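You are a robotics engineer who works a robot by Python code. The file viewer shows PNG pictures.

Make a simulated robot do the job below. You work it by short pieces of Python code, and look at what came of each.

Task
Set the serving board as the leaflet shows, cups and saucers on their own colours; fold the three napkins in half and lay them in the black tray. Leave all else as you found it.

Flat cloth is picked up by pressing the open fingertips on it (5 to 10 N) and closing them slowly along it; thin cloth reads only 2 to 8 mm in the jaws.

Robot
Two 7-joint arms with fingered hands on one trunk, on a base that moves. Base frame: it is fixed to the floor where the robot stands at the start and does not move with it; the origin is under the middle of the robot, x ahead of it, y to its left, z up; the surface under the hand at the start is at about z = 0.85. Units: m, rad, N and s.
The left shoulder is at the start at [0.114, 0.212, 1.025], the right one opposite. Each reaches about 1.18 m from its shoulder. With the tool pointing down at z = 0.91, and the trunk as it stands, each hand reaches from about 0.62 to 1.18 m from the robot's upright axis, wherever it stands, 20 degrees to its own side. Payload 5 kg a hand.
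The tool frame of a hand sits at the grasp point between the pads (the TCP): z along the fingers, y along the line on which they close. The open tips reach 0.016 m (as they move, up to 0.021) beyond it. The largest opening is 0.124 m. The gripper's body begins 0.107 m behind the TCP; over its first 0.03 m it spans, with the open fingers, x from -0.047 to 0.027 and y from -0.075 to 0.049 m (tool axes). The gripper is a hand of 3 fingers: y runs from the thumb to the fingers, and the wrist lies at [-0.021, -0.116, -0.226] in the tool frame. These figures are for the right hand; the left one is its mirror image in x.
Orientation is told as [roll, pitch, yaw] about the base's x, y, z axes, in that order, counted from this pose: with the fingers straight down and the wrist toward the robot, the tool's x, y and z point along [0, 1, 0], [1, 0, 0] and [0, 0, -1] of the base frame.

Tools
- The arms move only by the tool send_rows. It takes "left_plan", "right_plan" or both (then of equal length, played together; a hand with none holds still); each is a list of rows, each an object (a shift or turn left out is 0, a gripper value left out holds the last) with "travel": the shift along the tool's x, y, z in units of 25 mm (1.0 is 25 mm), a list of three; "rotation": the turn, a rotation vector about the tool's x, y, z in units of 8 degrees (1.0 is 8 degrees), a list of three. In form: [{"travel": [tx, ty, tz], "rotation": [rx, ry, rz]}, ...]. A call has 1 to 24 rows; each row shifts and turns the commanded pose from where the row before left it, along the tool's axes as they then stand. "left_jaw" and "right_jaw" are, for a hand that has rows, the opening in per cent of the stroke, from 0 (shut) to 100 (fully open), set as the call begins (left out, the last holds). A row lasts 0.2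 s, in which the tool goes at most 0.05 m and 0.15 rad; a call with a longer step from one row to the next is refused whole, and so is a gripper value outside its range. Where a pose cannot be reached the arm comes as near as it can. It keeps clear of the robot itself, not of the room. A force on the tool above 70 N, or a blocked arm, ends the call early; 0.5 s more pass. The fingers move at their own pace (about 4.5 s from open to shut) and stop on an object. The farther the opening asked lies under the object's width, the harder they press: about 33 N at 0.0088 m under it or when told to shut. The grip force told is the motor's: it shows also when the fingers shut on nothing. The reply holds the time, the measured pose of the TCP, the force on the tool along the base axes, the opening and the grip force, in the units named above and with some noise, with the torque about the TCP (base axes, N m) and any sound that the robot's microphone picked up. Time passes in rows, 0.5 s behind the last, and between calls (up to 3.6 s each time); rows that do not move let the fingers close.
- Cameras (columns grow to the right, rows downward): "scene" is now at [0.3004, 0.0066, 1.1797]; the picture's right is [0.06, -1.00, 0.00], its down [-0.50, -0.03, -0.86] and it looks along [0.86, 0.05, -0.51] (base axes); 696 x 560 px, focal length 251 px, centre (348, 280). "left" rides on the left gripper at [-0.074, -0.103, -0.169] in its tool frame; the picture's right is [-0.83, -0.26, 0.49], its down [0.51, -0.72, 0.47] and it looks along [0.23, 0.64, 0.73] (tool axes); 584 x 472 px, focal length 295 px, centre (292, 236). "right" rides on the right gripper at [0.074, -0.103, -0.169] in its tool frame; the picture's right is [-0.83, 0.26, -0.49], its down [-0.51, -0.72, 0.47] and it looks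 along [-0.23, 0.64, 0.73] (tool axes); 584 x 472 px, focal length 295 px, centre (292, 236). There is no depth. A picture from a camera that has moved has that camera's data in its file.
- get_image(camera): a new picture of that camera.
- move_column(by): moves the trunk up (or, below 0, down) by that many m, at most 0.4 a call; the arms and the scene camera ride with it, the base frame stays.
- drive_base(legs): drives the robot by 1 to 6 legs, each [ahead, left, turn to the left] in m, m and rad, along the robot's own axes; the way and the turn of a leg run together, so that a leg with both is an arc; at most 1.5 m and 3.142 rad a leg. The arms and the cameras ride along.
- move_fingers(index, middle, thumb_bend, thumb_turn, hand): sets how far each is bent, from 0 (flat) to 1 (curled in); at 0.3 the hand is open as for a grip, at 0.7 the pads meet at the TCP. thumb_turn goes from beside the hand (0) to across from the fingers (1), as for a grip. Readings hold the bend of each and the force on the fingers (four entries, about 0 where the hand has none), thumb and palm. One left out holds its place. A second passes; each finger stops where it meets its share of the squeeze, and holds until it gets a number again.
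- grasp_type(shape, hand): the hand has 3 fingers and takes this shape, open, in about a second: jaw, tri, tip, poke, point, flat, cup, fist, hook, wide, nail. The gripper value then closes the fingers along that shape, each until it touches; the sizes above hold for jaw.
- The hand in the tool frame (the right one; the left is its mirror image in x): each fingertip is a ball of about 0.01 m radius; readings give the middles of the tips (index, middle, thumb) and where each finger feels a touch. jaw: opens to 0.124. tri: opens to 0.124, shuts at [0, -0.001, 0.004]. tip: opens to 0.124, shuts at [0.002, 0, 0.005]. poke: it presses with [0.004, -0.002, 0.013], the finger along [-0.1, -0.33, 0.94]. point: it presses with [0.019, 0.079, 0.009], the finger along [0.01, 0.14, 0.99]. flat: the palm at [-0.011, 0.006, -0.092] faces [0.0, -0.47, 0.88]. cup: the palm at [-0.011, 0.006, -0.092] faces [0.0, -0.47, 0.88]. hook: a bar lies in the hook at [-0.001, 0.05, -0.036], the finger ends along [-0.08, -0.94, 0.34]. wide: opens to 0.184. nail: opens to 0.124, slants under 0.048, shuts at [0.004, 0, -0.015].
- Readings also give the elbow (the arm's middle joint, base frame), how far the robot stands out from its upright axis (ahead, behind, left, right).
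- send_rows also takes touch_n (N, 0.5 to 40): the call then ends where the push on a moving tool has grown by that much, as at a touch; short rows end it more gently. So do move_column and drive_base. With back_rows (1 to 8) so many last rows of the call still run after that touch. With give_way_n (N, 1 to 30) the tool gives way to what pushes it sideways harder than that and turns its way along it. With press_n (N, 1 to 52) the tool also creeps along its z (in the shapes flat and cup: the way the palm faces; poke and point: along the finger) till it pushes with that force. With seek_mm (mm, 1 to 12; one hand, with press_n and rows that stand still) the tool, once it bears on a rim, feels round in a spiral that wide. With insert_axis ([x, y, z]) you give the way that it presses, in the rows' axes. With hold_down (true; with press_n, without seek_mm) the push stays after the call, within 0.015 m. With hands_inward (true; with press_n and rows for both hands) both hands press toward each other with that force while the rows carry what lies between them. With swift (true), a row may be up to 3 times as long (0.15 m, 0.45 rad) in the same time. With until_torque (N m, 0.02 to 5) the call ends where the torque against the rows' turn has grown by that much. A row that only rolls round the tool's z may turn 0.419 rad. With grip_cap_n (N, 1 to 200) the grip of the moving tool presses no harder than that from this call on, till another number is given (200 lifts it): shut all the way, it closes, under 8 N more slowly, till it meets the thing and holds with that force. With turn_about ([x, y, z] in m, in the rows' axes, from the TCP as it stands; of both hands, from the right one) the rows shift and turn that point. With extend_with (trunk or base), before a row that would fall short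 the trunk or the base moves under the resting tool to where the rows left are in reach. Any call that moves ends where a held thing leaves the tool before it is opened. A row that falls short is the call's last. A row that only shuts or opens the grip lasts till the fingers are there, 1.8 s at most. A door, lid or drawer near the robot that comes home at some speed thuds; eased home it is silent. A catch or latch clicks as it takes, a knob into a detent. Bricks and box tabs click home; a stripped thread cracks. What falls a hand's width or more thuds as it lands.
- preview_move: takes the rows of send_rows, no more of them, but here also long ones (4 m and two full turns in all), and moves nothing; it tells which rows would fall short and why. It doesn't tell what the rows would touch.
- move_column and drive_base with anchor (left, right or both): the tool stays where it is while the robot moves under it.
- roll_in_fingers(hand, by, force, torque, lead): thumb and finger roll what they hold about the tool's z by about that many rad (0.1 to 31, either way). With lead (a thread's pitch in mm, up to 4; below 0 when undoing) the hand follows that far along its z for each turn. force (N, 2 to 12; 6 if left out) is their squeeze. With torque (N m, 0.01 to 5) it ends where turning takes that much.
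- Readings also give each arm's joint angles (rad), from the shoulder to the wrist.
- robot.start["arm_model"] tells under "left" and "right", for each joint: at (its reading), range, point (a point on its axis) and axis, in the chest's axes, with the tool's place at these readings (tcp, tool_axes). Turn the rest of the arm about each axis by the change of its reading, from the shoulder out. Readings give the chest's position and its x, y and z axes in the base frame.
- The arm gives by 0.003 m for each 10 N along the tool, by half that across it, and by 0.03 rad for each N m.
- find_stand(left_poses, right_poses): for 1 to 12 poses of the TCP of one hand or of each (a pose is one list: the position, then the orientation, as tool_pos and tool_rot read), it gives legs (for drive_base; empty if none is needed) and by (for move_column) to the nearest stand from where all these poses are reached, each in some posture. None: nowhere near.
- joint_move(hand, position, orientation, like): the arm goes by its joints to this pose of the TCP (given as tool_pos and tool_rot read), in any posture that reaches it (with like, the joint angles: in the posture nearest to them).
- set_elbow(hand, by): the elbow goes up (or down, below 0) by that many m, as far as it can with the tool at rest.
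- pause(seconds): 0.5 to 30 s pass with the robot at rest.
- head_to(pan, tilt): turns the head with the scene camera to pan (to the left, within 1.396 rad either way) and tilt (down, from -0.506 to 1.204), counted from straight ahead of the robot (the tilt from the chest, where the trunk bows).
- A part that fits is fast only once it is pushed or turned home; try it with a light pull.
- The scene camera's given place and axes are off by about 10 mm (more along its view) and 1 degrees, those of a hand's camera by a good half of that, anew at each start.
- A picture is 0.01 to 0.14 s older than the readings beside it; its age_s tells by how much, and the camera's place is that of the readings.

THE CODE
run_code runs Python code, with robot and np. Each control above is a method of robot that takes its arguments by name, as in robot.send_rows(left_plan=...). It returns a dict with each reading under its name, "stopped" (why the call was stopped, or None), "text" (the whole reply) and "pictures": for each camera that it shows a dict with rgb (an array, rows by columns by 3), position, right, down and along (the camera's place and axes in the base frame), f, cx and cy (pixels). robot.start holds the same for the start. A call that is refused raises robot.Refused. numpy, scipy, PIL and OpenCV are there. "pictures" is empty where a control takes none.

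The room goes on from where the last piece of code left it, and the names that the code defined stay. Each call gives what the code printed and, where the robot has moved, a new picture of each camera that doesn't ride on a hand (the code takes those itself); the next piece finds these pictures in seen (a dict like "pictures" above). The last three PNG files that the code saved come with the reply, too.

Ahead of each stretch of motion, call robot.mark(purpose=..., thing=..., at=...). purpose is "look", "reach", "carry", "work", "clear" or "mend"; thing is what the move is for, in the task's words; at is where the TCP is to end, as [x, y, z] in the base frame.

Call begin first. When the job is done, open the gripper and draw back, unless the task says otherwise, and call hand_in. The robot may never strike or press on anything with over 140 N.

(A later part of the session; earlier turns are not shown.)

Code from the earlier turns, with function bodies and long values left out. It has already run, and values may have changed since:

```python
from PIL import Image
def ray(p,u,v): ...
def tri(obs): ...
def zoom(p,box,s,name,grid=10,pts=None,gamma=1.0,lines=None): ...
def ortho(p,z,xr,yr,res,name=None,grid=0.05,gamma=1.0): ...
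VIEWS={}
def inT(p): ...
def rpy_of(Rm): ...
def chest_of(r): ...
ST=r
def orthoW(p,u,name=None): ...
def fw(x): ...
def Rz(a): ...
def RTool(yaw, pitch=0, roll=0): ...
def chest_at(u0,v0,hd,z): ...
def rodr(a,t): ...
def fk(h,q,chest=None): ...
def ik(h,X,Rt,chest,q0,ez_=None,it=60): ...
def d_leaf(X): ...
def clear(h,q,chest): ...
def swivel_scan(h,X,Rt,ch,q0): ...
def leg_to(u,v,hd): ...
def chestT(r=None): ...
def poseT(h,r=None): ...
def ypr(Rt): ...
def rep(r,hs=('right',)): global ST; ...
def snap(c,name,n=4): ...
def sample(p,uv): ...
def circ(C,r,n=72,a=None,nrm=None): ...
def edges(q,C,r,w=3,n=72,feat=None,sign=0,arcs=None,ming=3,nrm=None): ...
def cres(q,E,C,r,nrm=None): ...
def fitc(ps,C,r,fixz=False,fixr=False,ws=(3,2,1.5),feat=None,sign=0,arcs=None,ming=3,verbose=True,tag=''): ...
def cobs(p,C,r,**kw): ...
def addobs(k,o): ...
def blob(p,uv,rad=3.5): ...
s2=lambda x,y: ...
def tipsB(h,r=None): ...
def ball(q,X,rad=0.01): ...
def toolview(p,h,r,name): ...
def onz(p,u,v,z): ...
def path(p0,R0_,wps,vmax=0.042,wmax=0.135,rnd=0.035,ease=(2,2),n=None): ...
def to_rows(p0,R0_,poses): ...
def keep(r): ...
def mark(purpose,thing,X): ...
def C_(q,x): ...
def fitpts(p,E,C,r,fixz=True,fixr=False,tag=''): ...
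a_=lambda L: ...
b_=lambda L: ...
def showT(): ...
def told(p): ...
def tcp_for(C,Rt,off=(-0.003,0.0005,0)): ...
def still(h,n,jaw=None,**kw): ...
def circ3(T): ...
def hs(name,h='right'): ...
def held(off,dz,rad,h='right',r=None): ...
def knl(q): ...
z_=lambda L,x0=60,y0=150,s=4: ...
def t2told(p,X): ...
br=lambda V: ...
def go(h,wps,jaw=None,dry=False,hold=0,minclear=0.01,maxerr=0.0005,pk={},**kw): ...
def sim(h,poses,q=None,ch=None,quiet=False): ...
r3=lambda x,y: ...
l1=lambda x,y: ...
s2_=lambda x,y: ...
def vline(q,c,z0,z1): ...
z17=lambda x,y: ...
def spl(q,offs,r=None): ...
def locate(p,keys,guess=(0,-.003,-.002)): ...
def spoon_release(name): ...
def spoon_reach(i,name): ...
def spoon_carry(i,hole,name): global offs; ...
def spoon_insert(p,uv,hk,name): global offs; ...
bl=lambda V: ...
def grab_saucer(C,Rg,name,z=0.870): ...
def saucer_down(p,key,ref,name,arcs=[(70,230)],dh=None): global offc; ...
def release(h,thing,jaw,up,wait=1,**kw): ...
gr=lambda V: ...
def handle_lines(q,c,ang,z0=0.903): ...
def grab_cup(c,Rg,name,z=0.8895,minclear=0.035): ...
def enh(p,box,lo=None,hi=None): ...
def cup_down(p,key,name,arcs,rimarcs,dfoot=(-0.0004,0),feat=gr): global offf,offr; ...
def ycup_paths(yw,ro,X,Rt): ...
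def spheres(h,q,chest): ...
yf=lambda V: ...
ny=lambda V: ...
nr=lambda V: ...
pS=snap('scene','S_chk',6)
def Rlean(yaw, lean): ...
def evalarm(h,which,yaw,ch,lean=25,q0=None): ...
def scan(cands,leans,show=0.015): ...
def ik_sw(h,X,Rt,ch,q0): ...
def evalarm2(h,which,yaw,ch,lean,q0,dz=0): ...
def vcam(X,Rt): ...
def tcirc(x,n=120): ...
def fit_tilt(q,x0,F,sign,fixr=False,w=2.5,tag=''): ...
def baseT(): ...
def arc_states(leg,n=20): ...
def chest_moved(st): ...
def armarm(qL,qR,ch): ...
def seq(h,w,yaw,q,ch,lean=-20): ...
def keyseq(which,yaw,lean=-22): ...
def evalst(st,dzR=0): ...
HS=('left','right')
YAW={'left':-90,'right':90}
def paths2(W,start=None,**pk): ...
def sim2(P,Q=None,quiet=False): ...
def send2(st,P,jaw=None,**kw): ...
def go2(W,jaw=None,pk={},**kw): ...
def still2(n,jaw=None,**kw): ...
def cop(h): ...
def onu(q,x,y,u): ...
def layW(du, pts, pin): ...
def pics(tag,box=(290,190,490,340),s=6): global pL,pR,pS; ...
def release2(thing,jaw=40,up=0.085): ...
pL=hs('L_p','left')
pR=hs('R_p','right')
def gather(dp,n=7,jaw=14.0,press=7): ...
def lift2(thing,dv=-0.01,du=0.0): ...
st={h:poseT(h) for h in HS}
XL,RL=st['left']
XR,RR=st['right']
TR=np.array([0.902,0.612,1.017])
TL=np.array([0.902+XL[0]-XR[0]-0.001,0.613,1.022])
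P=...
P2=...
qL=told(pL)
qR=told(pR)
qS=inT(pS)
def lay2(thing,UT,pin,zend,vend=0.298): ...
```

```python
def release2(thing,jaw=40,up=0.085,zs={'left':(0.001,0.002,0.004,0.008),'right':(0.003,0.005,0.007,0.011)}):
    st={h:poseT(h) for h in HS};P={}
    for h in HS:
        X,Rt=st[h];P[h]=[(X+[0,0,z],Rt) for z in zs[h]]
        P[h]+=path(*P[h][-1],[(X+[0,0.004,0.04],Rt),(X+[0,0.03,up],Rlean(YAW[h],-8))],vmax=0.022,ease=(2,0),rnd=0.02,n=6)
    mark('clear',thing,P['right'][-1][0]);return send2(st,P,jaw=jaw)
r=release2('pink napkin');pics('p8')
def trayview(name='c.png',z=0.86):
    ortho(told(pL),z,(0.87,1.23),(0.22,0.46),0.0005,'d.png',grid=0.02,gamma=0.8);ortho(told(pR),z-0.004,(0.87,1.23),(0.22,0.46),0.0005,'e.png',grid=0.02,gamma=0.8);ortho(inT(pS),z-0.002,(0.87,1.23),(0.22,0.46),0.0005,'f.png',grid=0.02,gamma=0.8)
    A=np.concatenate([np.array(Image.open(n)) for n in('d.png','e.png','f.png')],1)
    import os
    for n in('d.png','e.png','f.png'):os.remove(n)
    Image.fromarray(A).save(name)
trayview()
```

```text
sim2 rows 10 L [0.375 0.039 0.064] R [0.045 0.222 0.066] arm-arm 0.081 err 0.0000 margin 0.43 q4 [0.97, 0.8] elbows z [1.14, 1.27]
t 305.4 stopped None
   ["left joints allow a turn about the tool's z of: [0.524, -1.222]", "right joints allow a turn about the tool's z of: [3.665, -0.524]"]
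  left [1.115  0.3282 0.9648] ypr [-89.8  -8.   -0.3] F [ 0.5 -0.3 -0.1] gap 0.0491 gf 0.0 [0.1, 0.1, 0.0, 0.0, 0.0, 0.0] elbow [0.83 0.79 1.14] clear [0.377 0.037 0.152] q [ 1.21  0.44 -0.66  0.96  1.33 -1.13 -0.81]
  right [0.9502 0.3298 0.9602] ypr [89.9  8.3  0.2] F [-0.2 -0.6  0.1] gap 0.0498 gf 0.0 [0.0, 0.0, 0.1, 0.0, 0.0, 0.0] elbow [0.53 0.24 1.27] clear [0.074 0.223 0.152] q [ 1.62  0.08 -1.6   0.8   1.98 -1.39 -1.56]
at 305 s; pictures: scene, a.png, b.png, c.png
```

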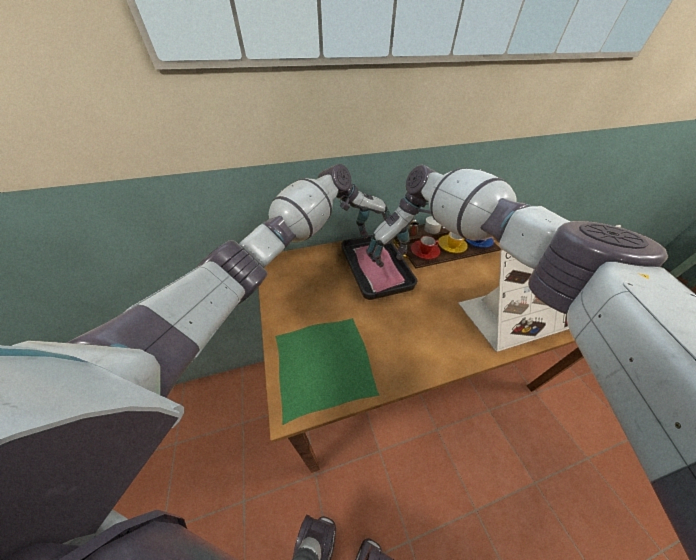

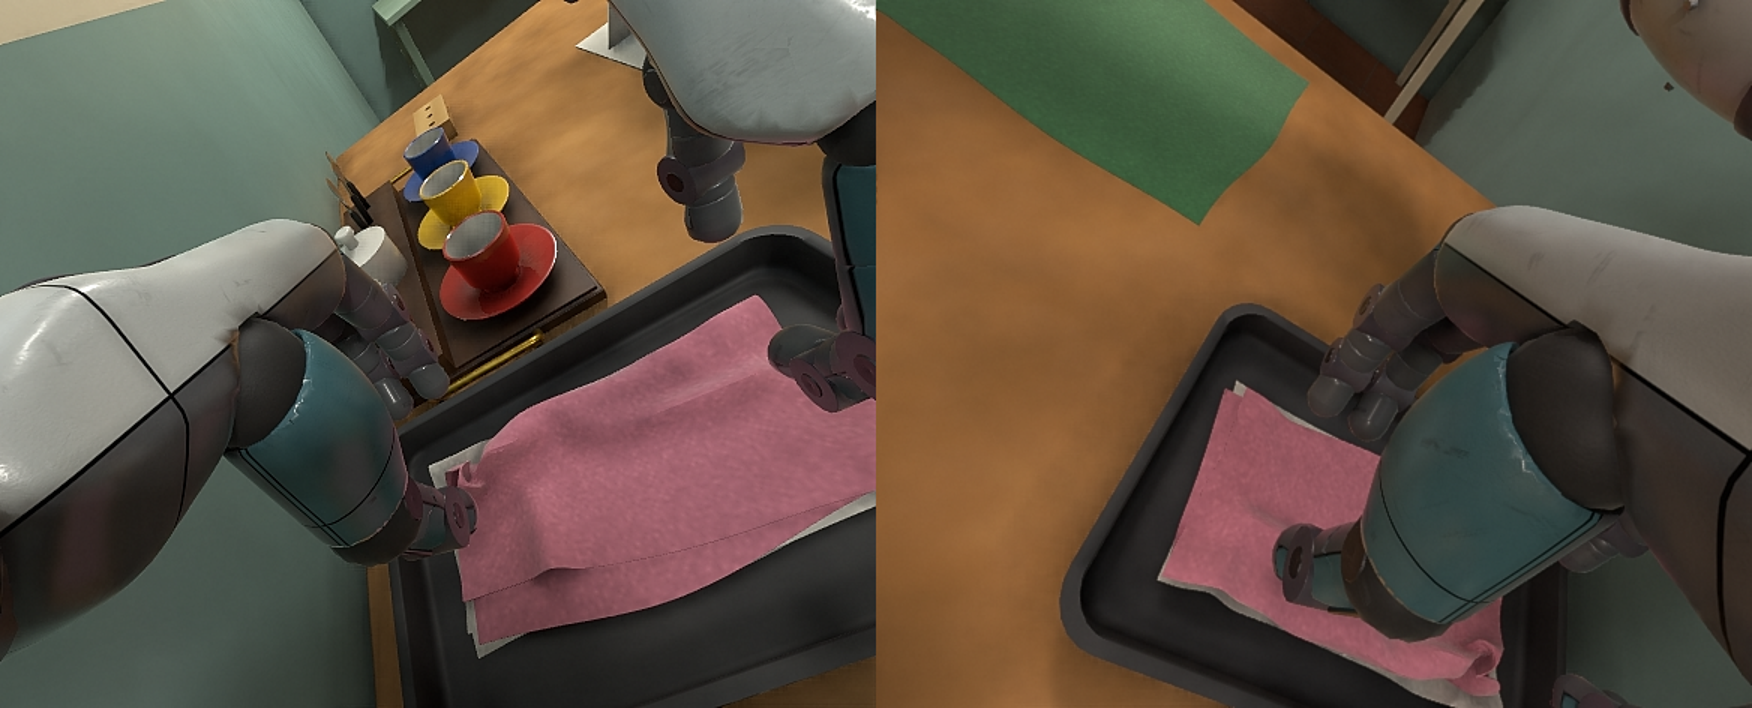

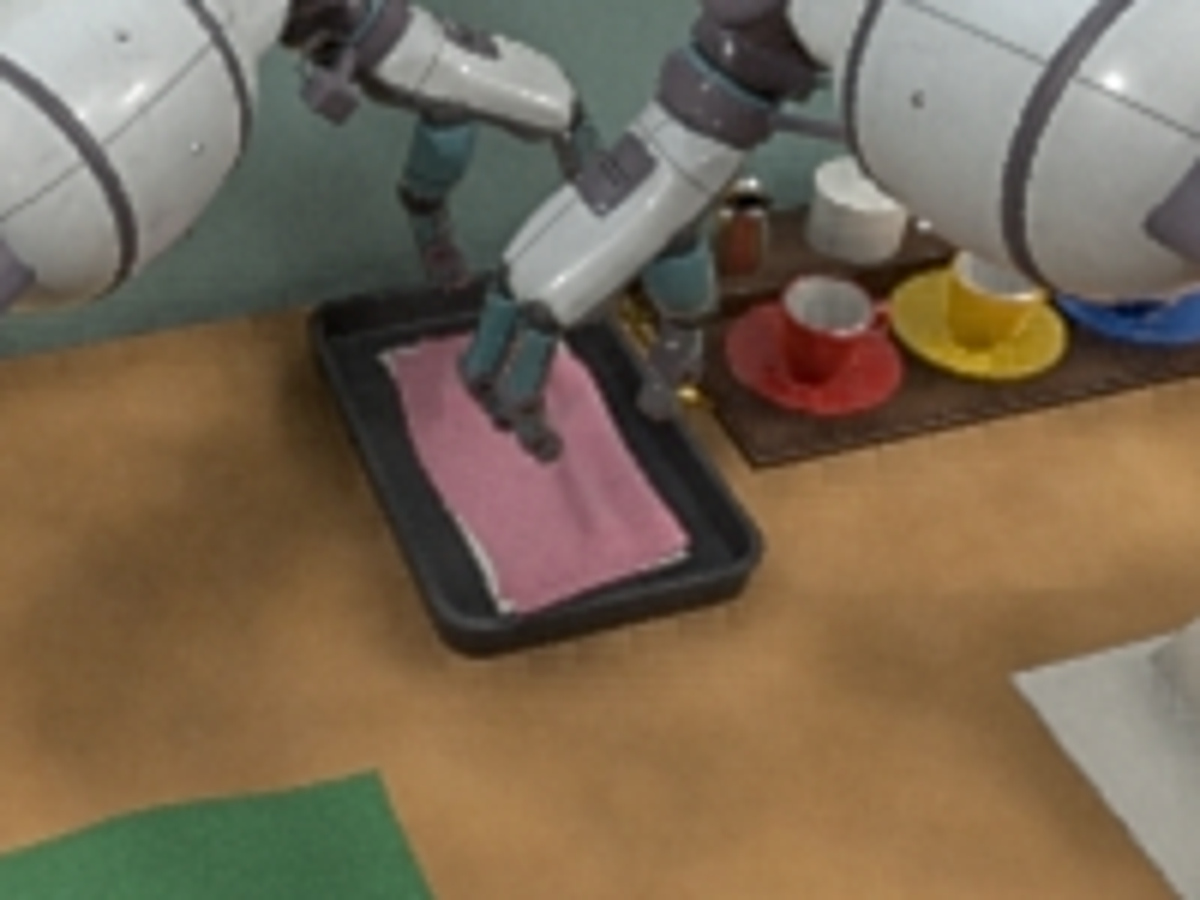

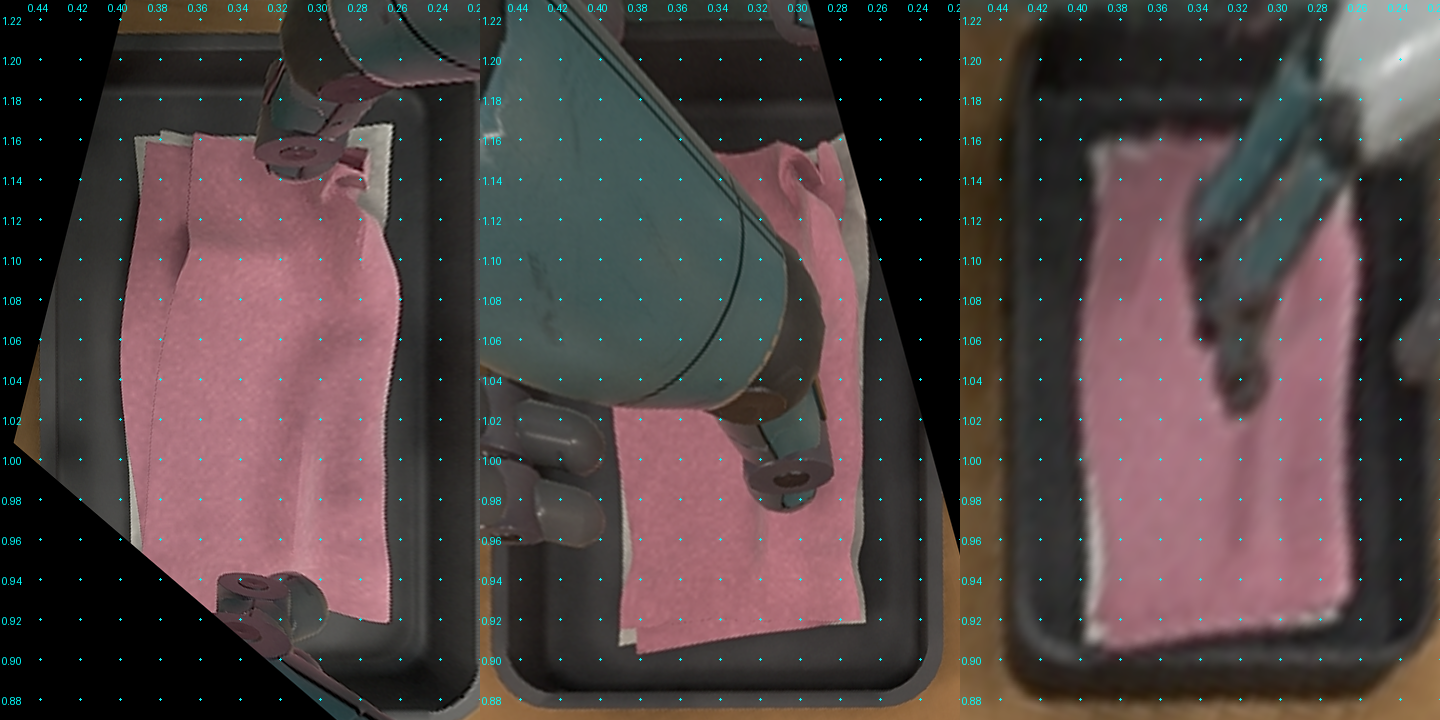

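```python
zoom(pL,(270,255,420,445),6,'a.png',grid=10,gamma=0.7);zoom(pR,(340,400,450,472),10,'b.png',grid=10,gamma=0.7)
qL=told(pL);qR=told(pR)
q7=told(VIEWS['L_p7']);print('before release top corner',onz(q7,392/1.5,625/1.5,0.866),'bottom',onz(q7,390/1.5,700/1.5,0.86))
```

```text
before release top corner [1.1508 0.3642 0.866 ] bottom [1.1578 0.3863 0.86  ]
at 305 s; pictures: a.png, b.png
```

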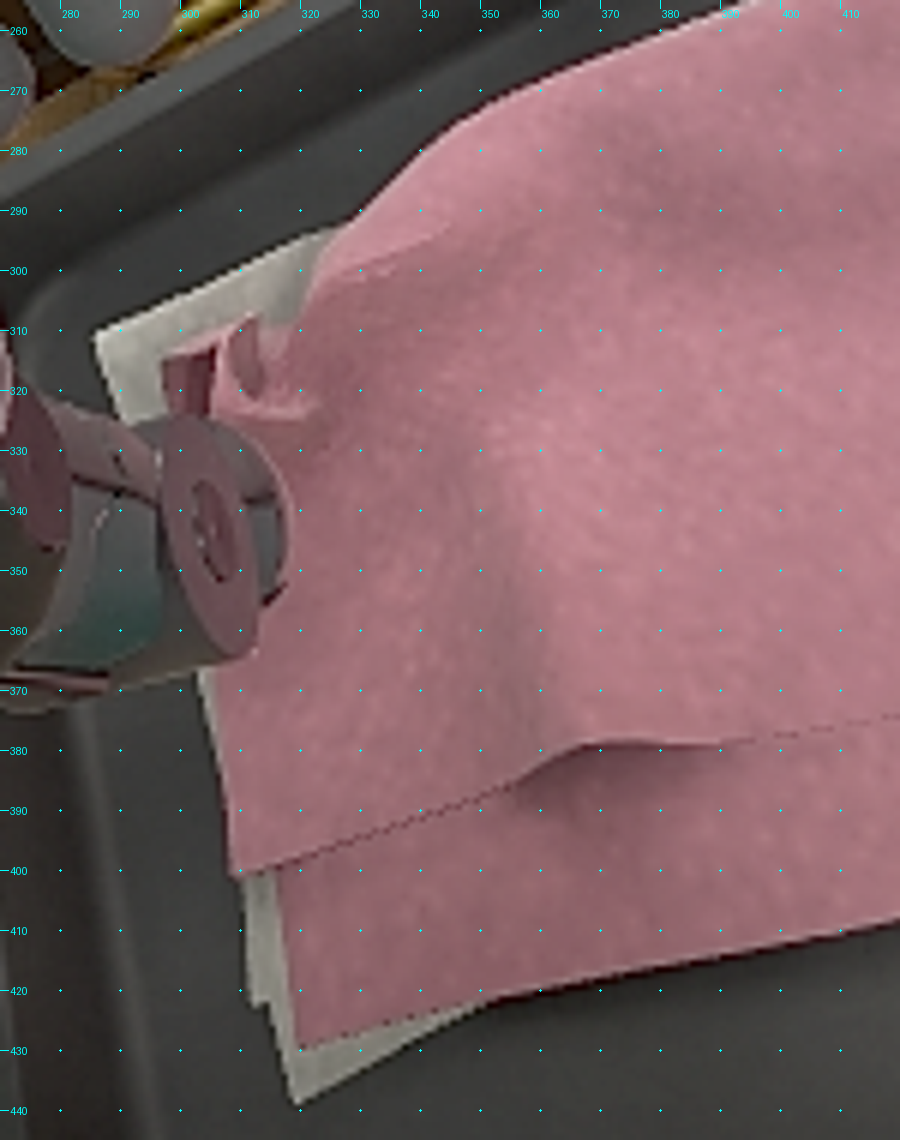

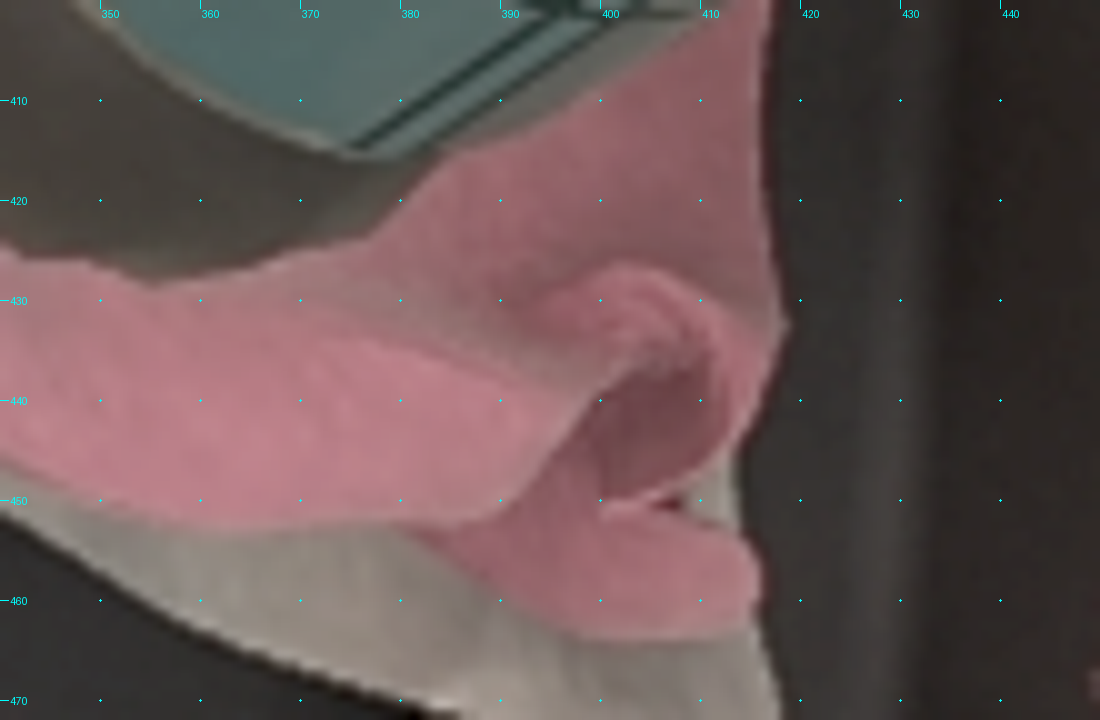

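```python
Rl=Rlean(-90,-20);th=np.array([0,-0.035,0.004])
Gl=np.array([1.138,0.340,0.864+0.0125])-Rl@th;print(Gl)
mark('mend','pink napkin',Gl)
X,Rt=poseT('left');P=path(X,Rt,[(Gl+[0,0,0.03],Rl),(Gl+[0,0,0.006],Rl)],vmax=0.025,ease=(1,2),rnd=0.015)
q,cl,er=sim('left',P);aa=armarm(q,np.array(ST['right_joint angles']),chestT());print(aa);assert aa>0.03 and cl[1]>0.008
r=robot.send_rows(left_plan=to_rows(X,Rt,P));rep(r,('left',))
X,Rt=poseT('left');r=robot.send_rows(left_plan=to_rows(X,Rt,[(X-[0,0,0.0015*i],Rt) for i in range(1,9)]),touch_n=0.9);rep(r,('left',));print(r.get('left_touch'),r['left_fingertips'])
pics('p9');zoom(pL,(230,230,420,472),4,'c.png',grid=10,gamma=0.7)
```

```text
[1.138  0.3085 0.8922]
  sim rows 5 clear leaflet/wall/table [0.383 0.023 0.073] at [0 2 4] err 0.0000 margin 0.69 q [ 1.16  0.35 -0.53  0.72  1.51 -1.   -1.17] elbow [0.8  0.76 1.11]
0.08701175633353381
t 306.8 stopped None
   ["left joints allow a turn about the tool's z of: [0.349, -1.745]"]
  left [1.1374 0.3093 0.899 ] ypr [-90.5 -20.    0.2] F [0.4 0.1 0.2] gap 0.0491 gf 0.1 [0.0, 0.0, 0.1, 0.1, 0.0, 0.0] elbow [0.8  0.76 1.11] clear [0.411 0.024 0.073] q [ 1.16  0.35 -0.52  0.72  1.5  -1.   -1.18]
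t 308.7 stopped None
   ["left joints allow a turn about the tool's z of: [0.175, -1.571]"]
  left [1.137  0.3083 0.8874] ypr [-90.4 -19.9   0.2] F [-0.1  0.3 -0.1] gap 0.0491 gf 0.1 [0.1, 0.0, 0.1, 0.0, 0.0, 0.0] elbow [0.8  0.75 1.11] clear [0.413 0.025 0.063] q [ 1.16  0.34 -0.51  0.69  1.5  -1.   -1.21]
None [[-0.0088, 0.0355, 0.0052], [0.0164, 0.0339, 0.0051], [-0.0001, -0.0345, 0.0026]]
at 309 s; pictures: scene, a.png, b.png, c.png
```

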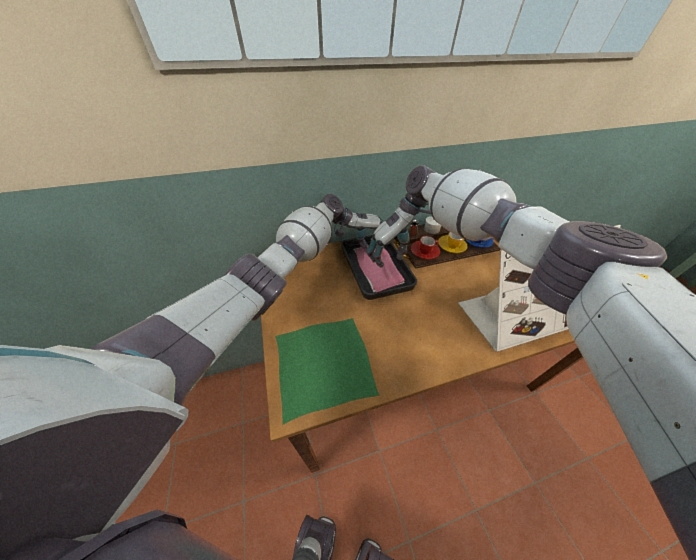

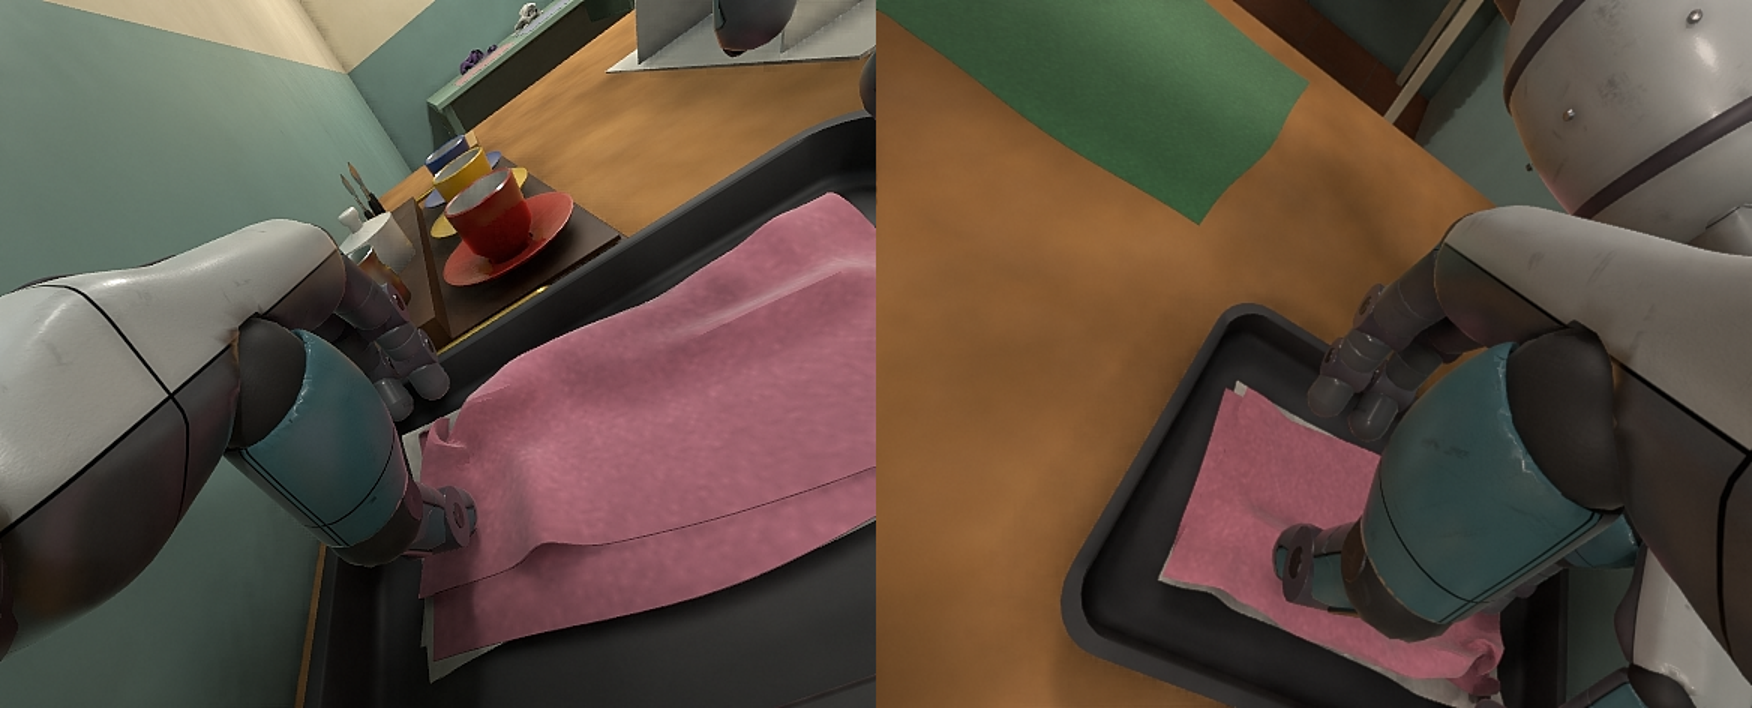

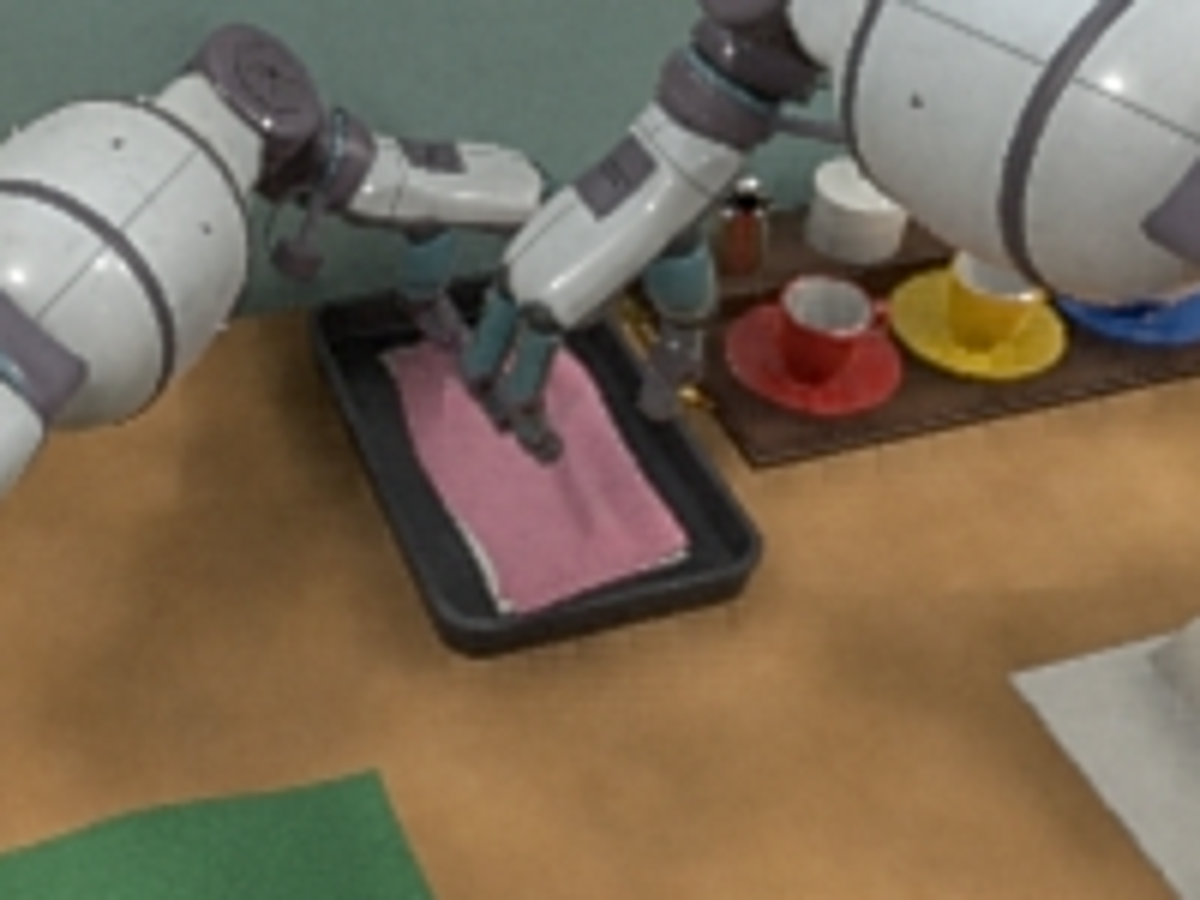

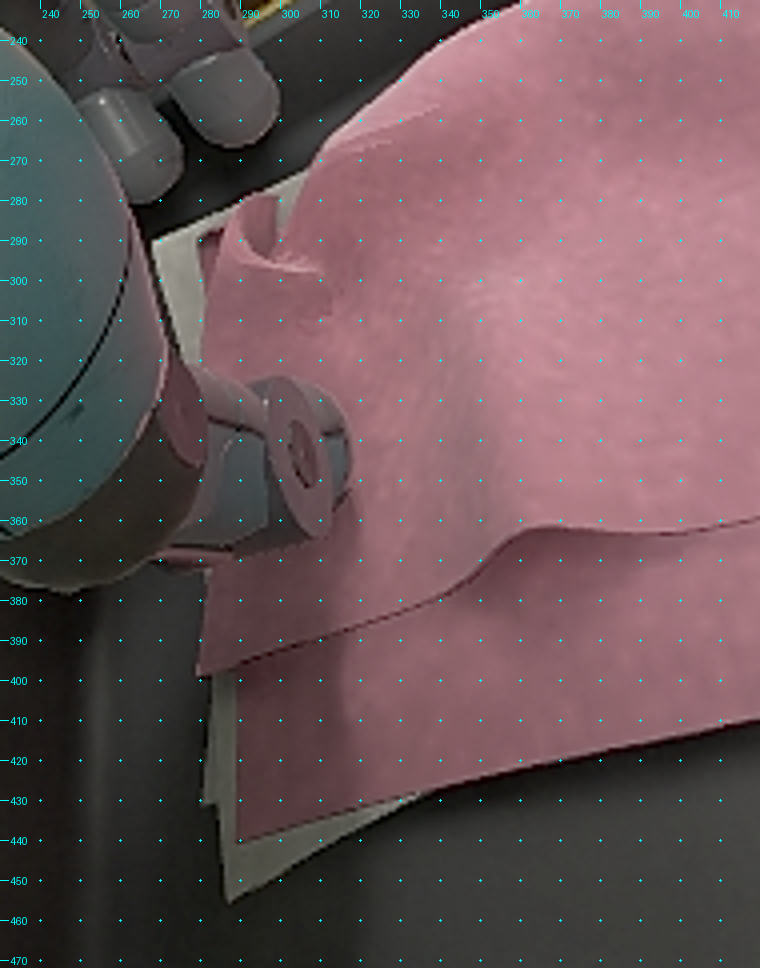

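```python
q8=told(VIEWS['L_p8']);q9=told(VIEWS['L_p9'])
for n,a,b in[('top',(308.5,401),(279.5,398.5)),('bot',(319.5,430),(289,440.5)),('white top',(319.5,439),(287,456)),('white bot',(312,422),(281,430.5)),('white fold',(286,310.5),(268,290)),('bunch',(312.5,308),(299,279)),('bunch2',(307,322),(291,293)),('arch',(368,378.5),(363,361.5))]:
    print(n,tri([(q8,*a),(q9,*b)]))
X,Rt=poseT('left');print('thumb',X+Rt@np.array(ST['left_fingertips'][2]))
```

```text
top (array([1.1623, 0.3639, 0.8632]), [[0.1, -0.1], [-0.1, 0.1]])
bot (array([1.1598, 0.3869, 0.8595]), [[0.1, -0.1], [-0.1, 0.1]])
white top (array([1.163 , 0.3924, 0.8569]), [[-0.2, 0.3], [0.3, -0.4]])
white bot (array([1.1665, 0.3784, 0.8567]), [[-0.0, 0.0], [0.1, -0.1]])
white fold (array([1.1615, 0.2738, 0.8733]), [[-0.3, 0.2], [0.4, -0.3]])
bunch (array([1.1278, 0.2916, 0.8806]), [[0.3, -0.2], [-0.4, 0.2]])
bunch2 (array([1.1358, 0.3043, 0.8828]), [[0.9, -0.5], [-1.2, 0.6]])
arch (array([1.1031, 0.3679, 0.8676]), [[0.1, -0.0], [-0.2, 0.1]])
thumb [1.1371 0.3399 0.8732]
at 309 s; pictures: none, as the robot has not moved
```

```python
X,Rt=poseT('left');r=robot.send_rows(left_plan=to_rows(X,Rt,[(X-[0,0,0.001*i],Rt) for i in range(1,7)]),touch_n=0.8);rep(r,('left',));print(r.get('left_touch'))
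X,Rt=poseT('left');mark('mend','pink napkin',X+[0,0.012,0])
r=robot.send_rows(left_plan=to_rows(X,Rt,[(X+[0,0.004*i,-0.0002],Rt) for i in range(1,4)]));rep(r,('left',));print(r.get('left_touch'))
pics('p10');zoom(pL,(230,230,420,472),4,'c.png',grid=10,gamma=0.7);trayview('b.png')
```

```text
t 309.7 stopped stopped in row 3 (left hand): the force on the tool changed by as much as was asked; the commanded pose now lies on the row's line, as far along as the tool got
   ["left joints allow a turn about the tool's z of: [0.175, -1.571]", "stopped in row 3 (left hand): the force on the tool changed by as much as was asked; the commanded pose now lies on the row's line, as far along as the tool got"]
  left [1.1369 0.3082 0.8873] ypr [-90.5 -19.9   0.2] F [0.  0.2 1.5] gap 0.048 gf 0.1 [0.1, 0.0, 0.0, 0.1, 0.1, 0.0] elbow [0.8  0.75 1.11] clear [0.414 0.025 0.061] q [ 1.16  0.34 -0.51  0.69  1.5  -1.   -1.21]
None
t 310.7 stopped None
   ["left joints allow a turn about the tool's z of: [0.349, -1.571]"]
  left [1.1376 0.3205 0.887 ] ypr [-90.5 -19.9   0.3] F [ 0.5 -0.2  1.3] gap 0.0482 gf 0.1 [0.0, 0.0, 0.0, 0.0, 0.1, 0.0] elbow [0.8  0.76 1.1 ] clear [0.418 0.024 0.062] q [ 1.14  0.36 -0.5   0.73  1.5  -1.   -1.2 ]
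None
at 311 s; pictures: scene, a.png, c.png, b.png
```

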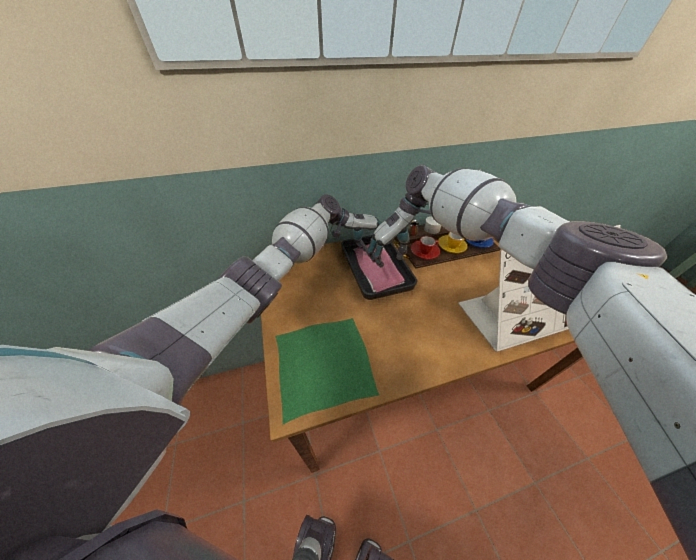

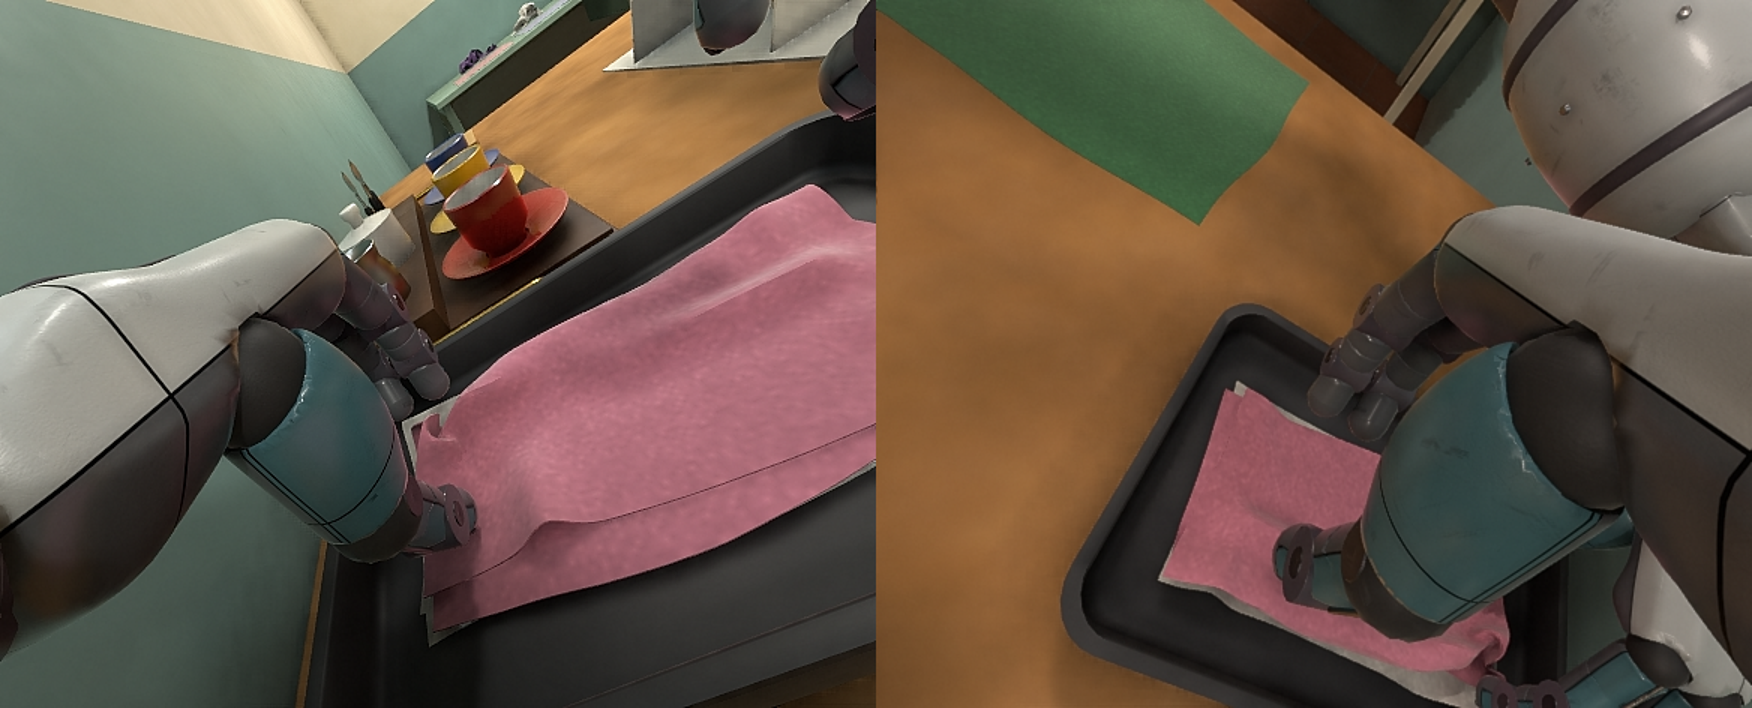

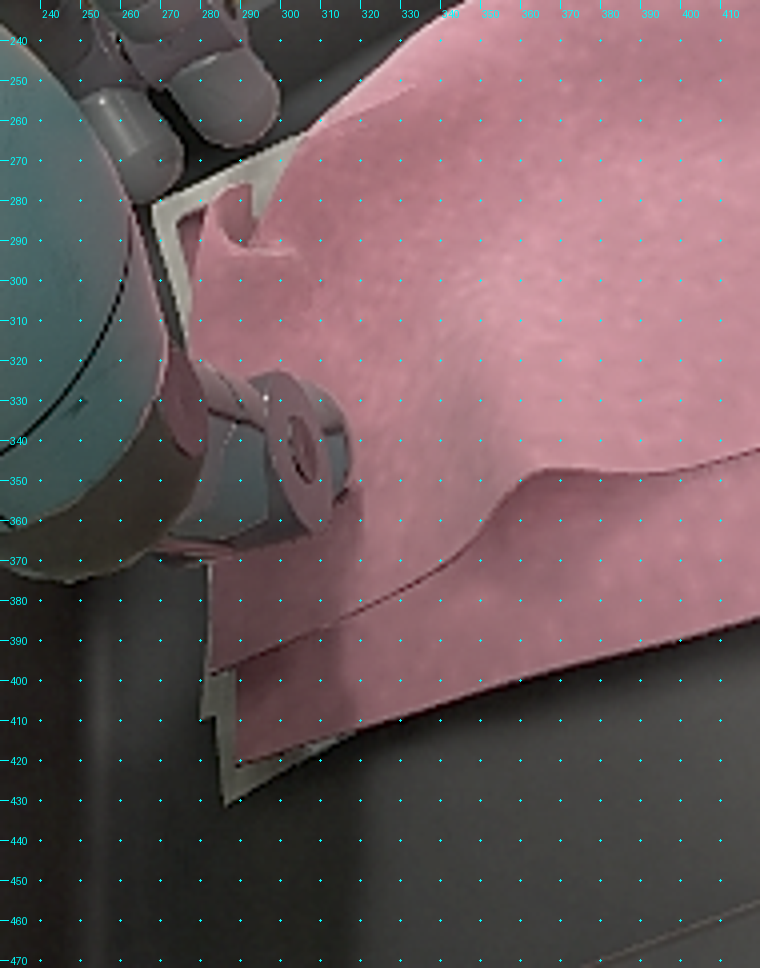

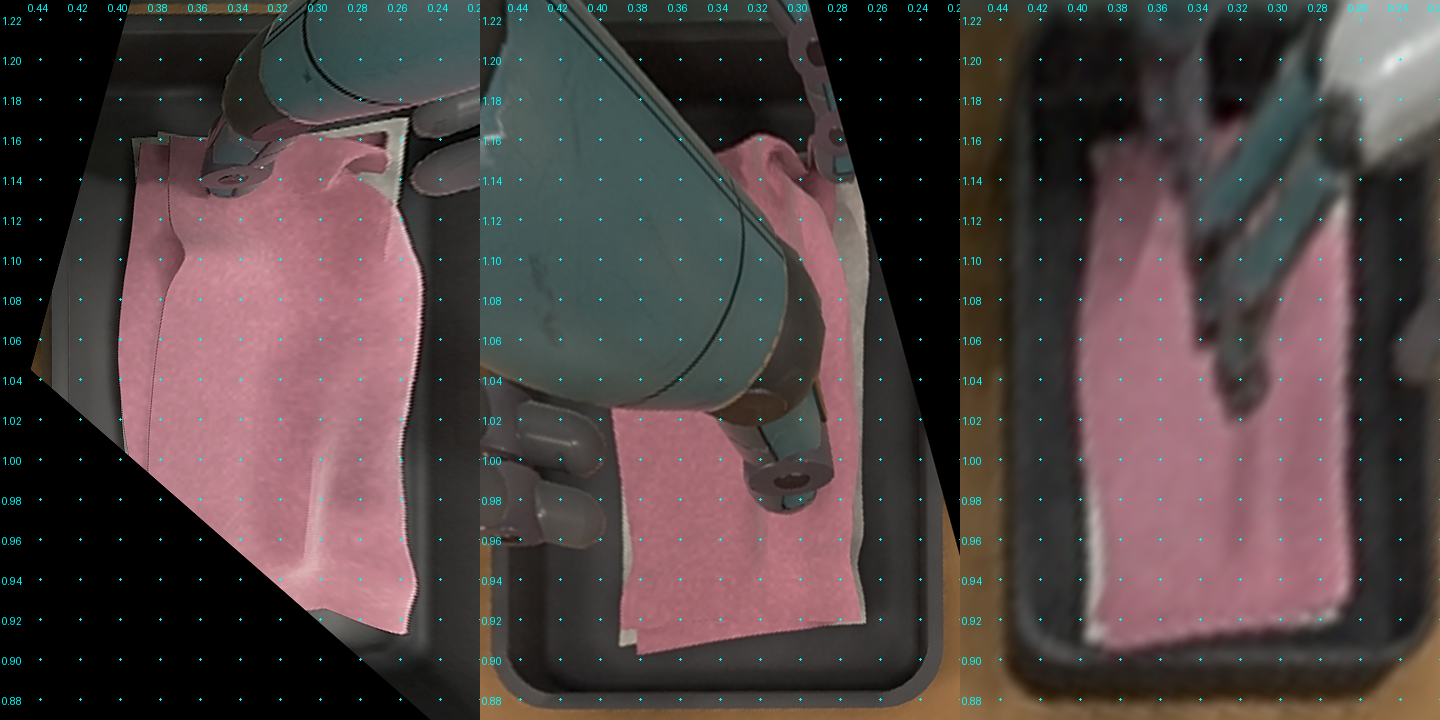

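```python
X,Rt=poseT('left');mark('mend','pink napkin',X+[0,0.015,0])
P=[(X+[0,0.005*i,-0.0003],Rt) for i in range(1,4)]+[(X+[0,0.0155,z],Rt) for z in(0.003,0.012,0.025)]
r=robot.send_rows(left_plan=to_rows(X,Rt,P));rep(r,('left',))
pics('p11');zoom(pL,(230,230,420,472),4,'c.png',grid=10,gamma=0.7);trayview('b.png')
```

```text
t 312.4 stopped None
   ["left joints allow a turn about the tool's z of: [0.349, -2.269]"]
  left [1.1377 0.3369 0.9111] ypr [-90.4 -19.8   0.3] F [0.3 0.1 0.2] gap 0.0496 gf 0.2 [0.0, 0.0, 0.0, 0.0, 0.1, 0.0] elbow [0.8  0.79 1.1 ] clear [0.418 0.022 0.087] q [ 1.12  0.4  -0.5   0.83  1.49 -1.03 -1.13]
at 312 s; pictures: scene, a.png, c.png, b.png
```

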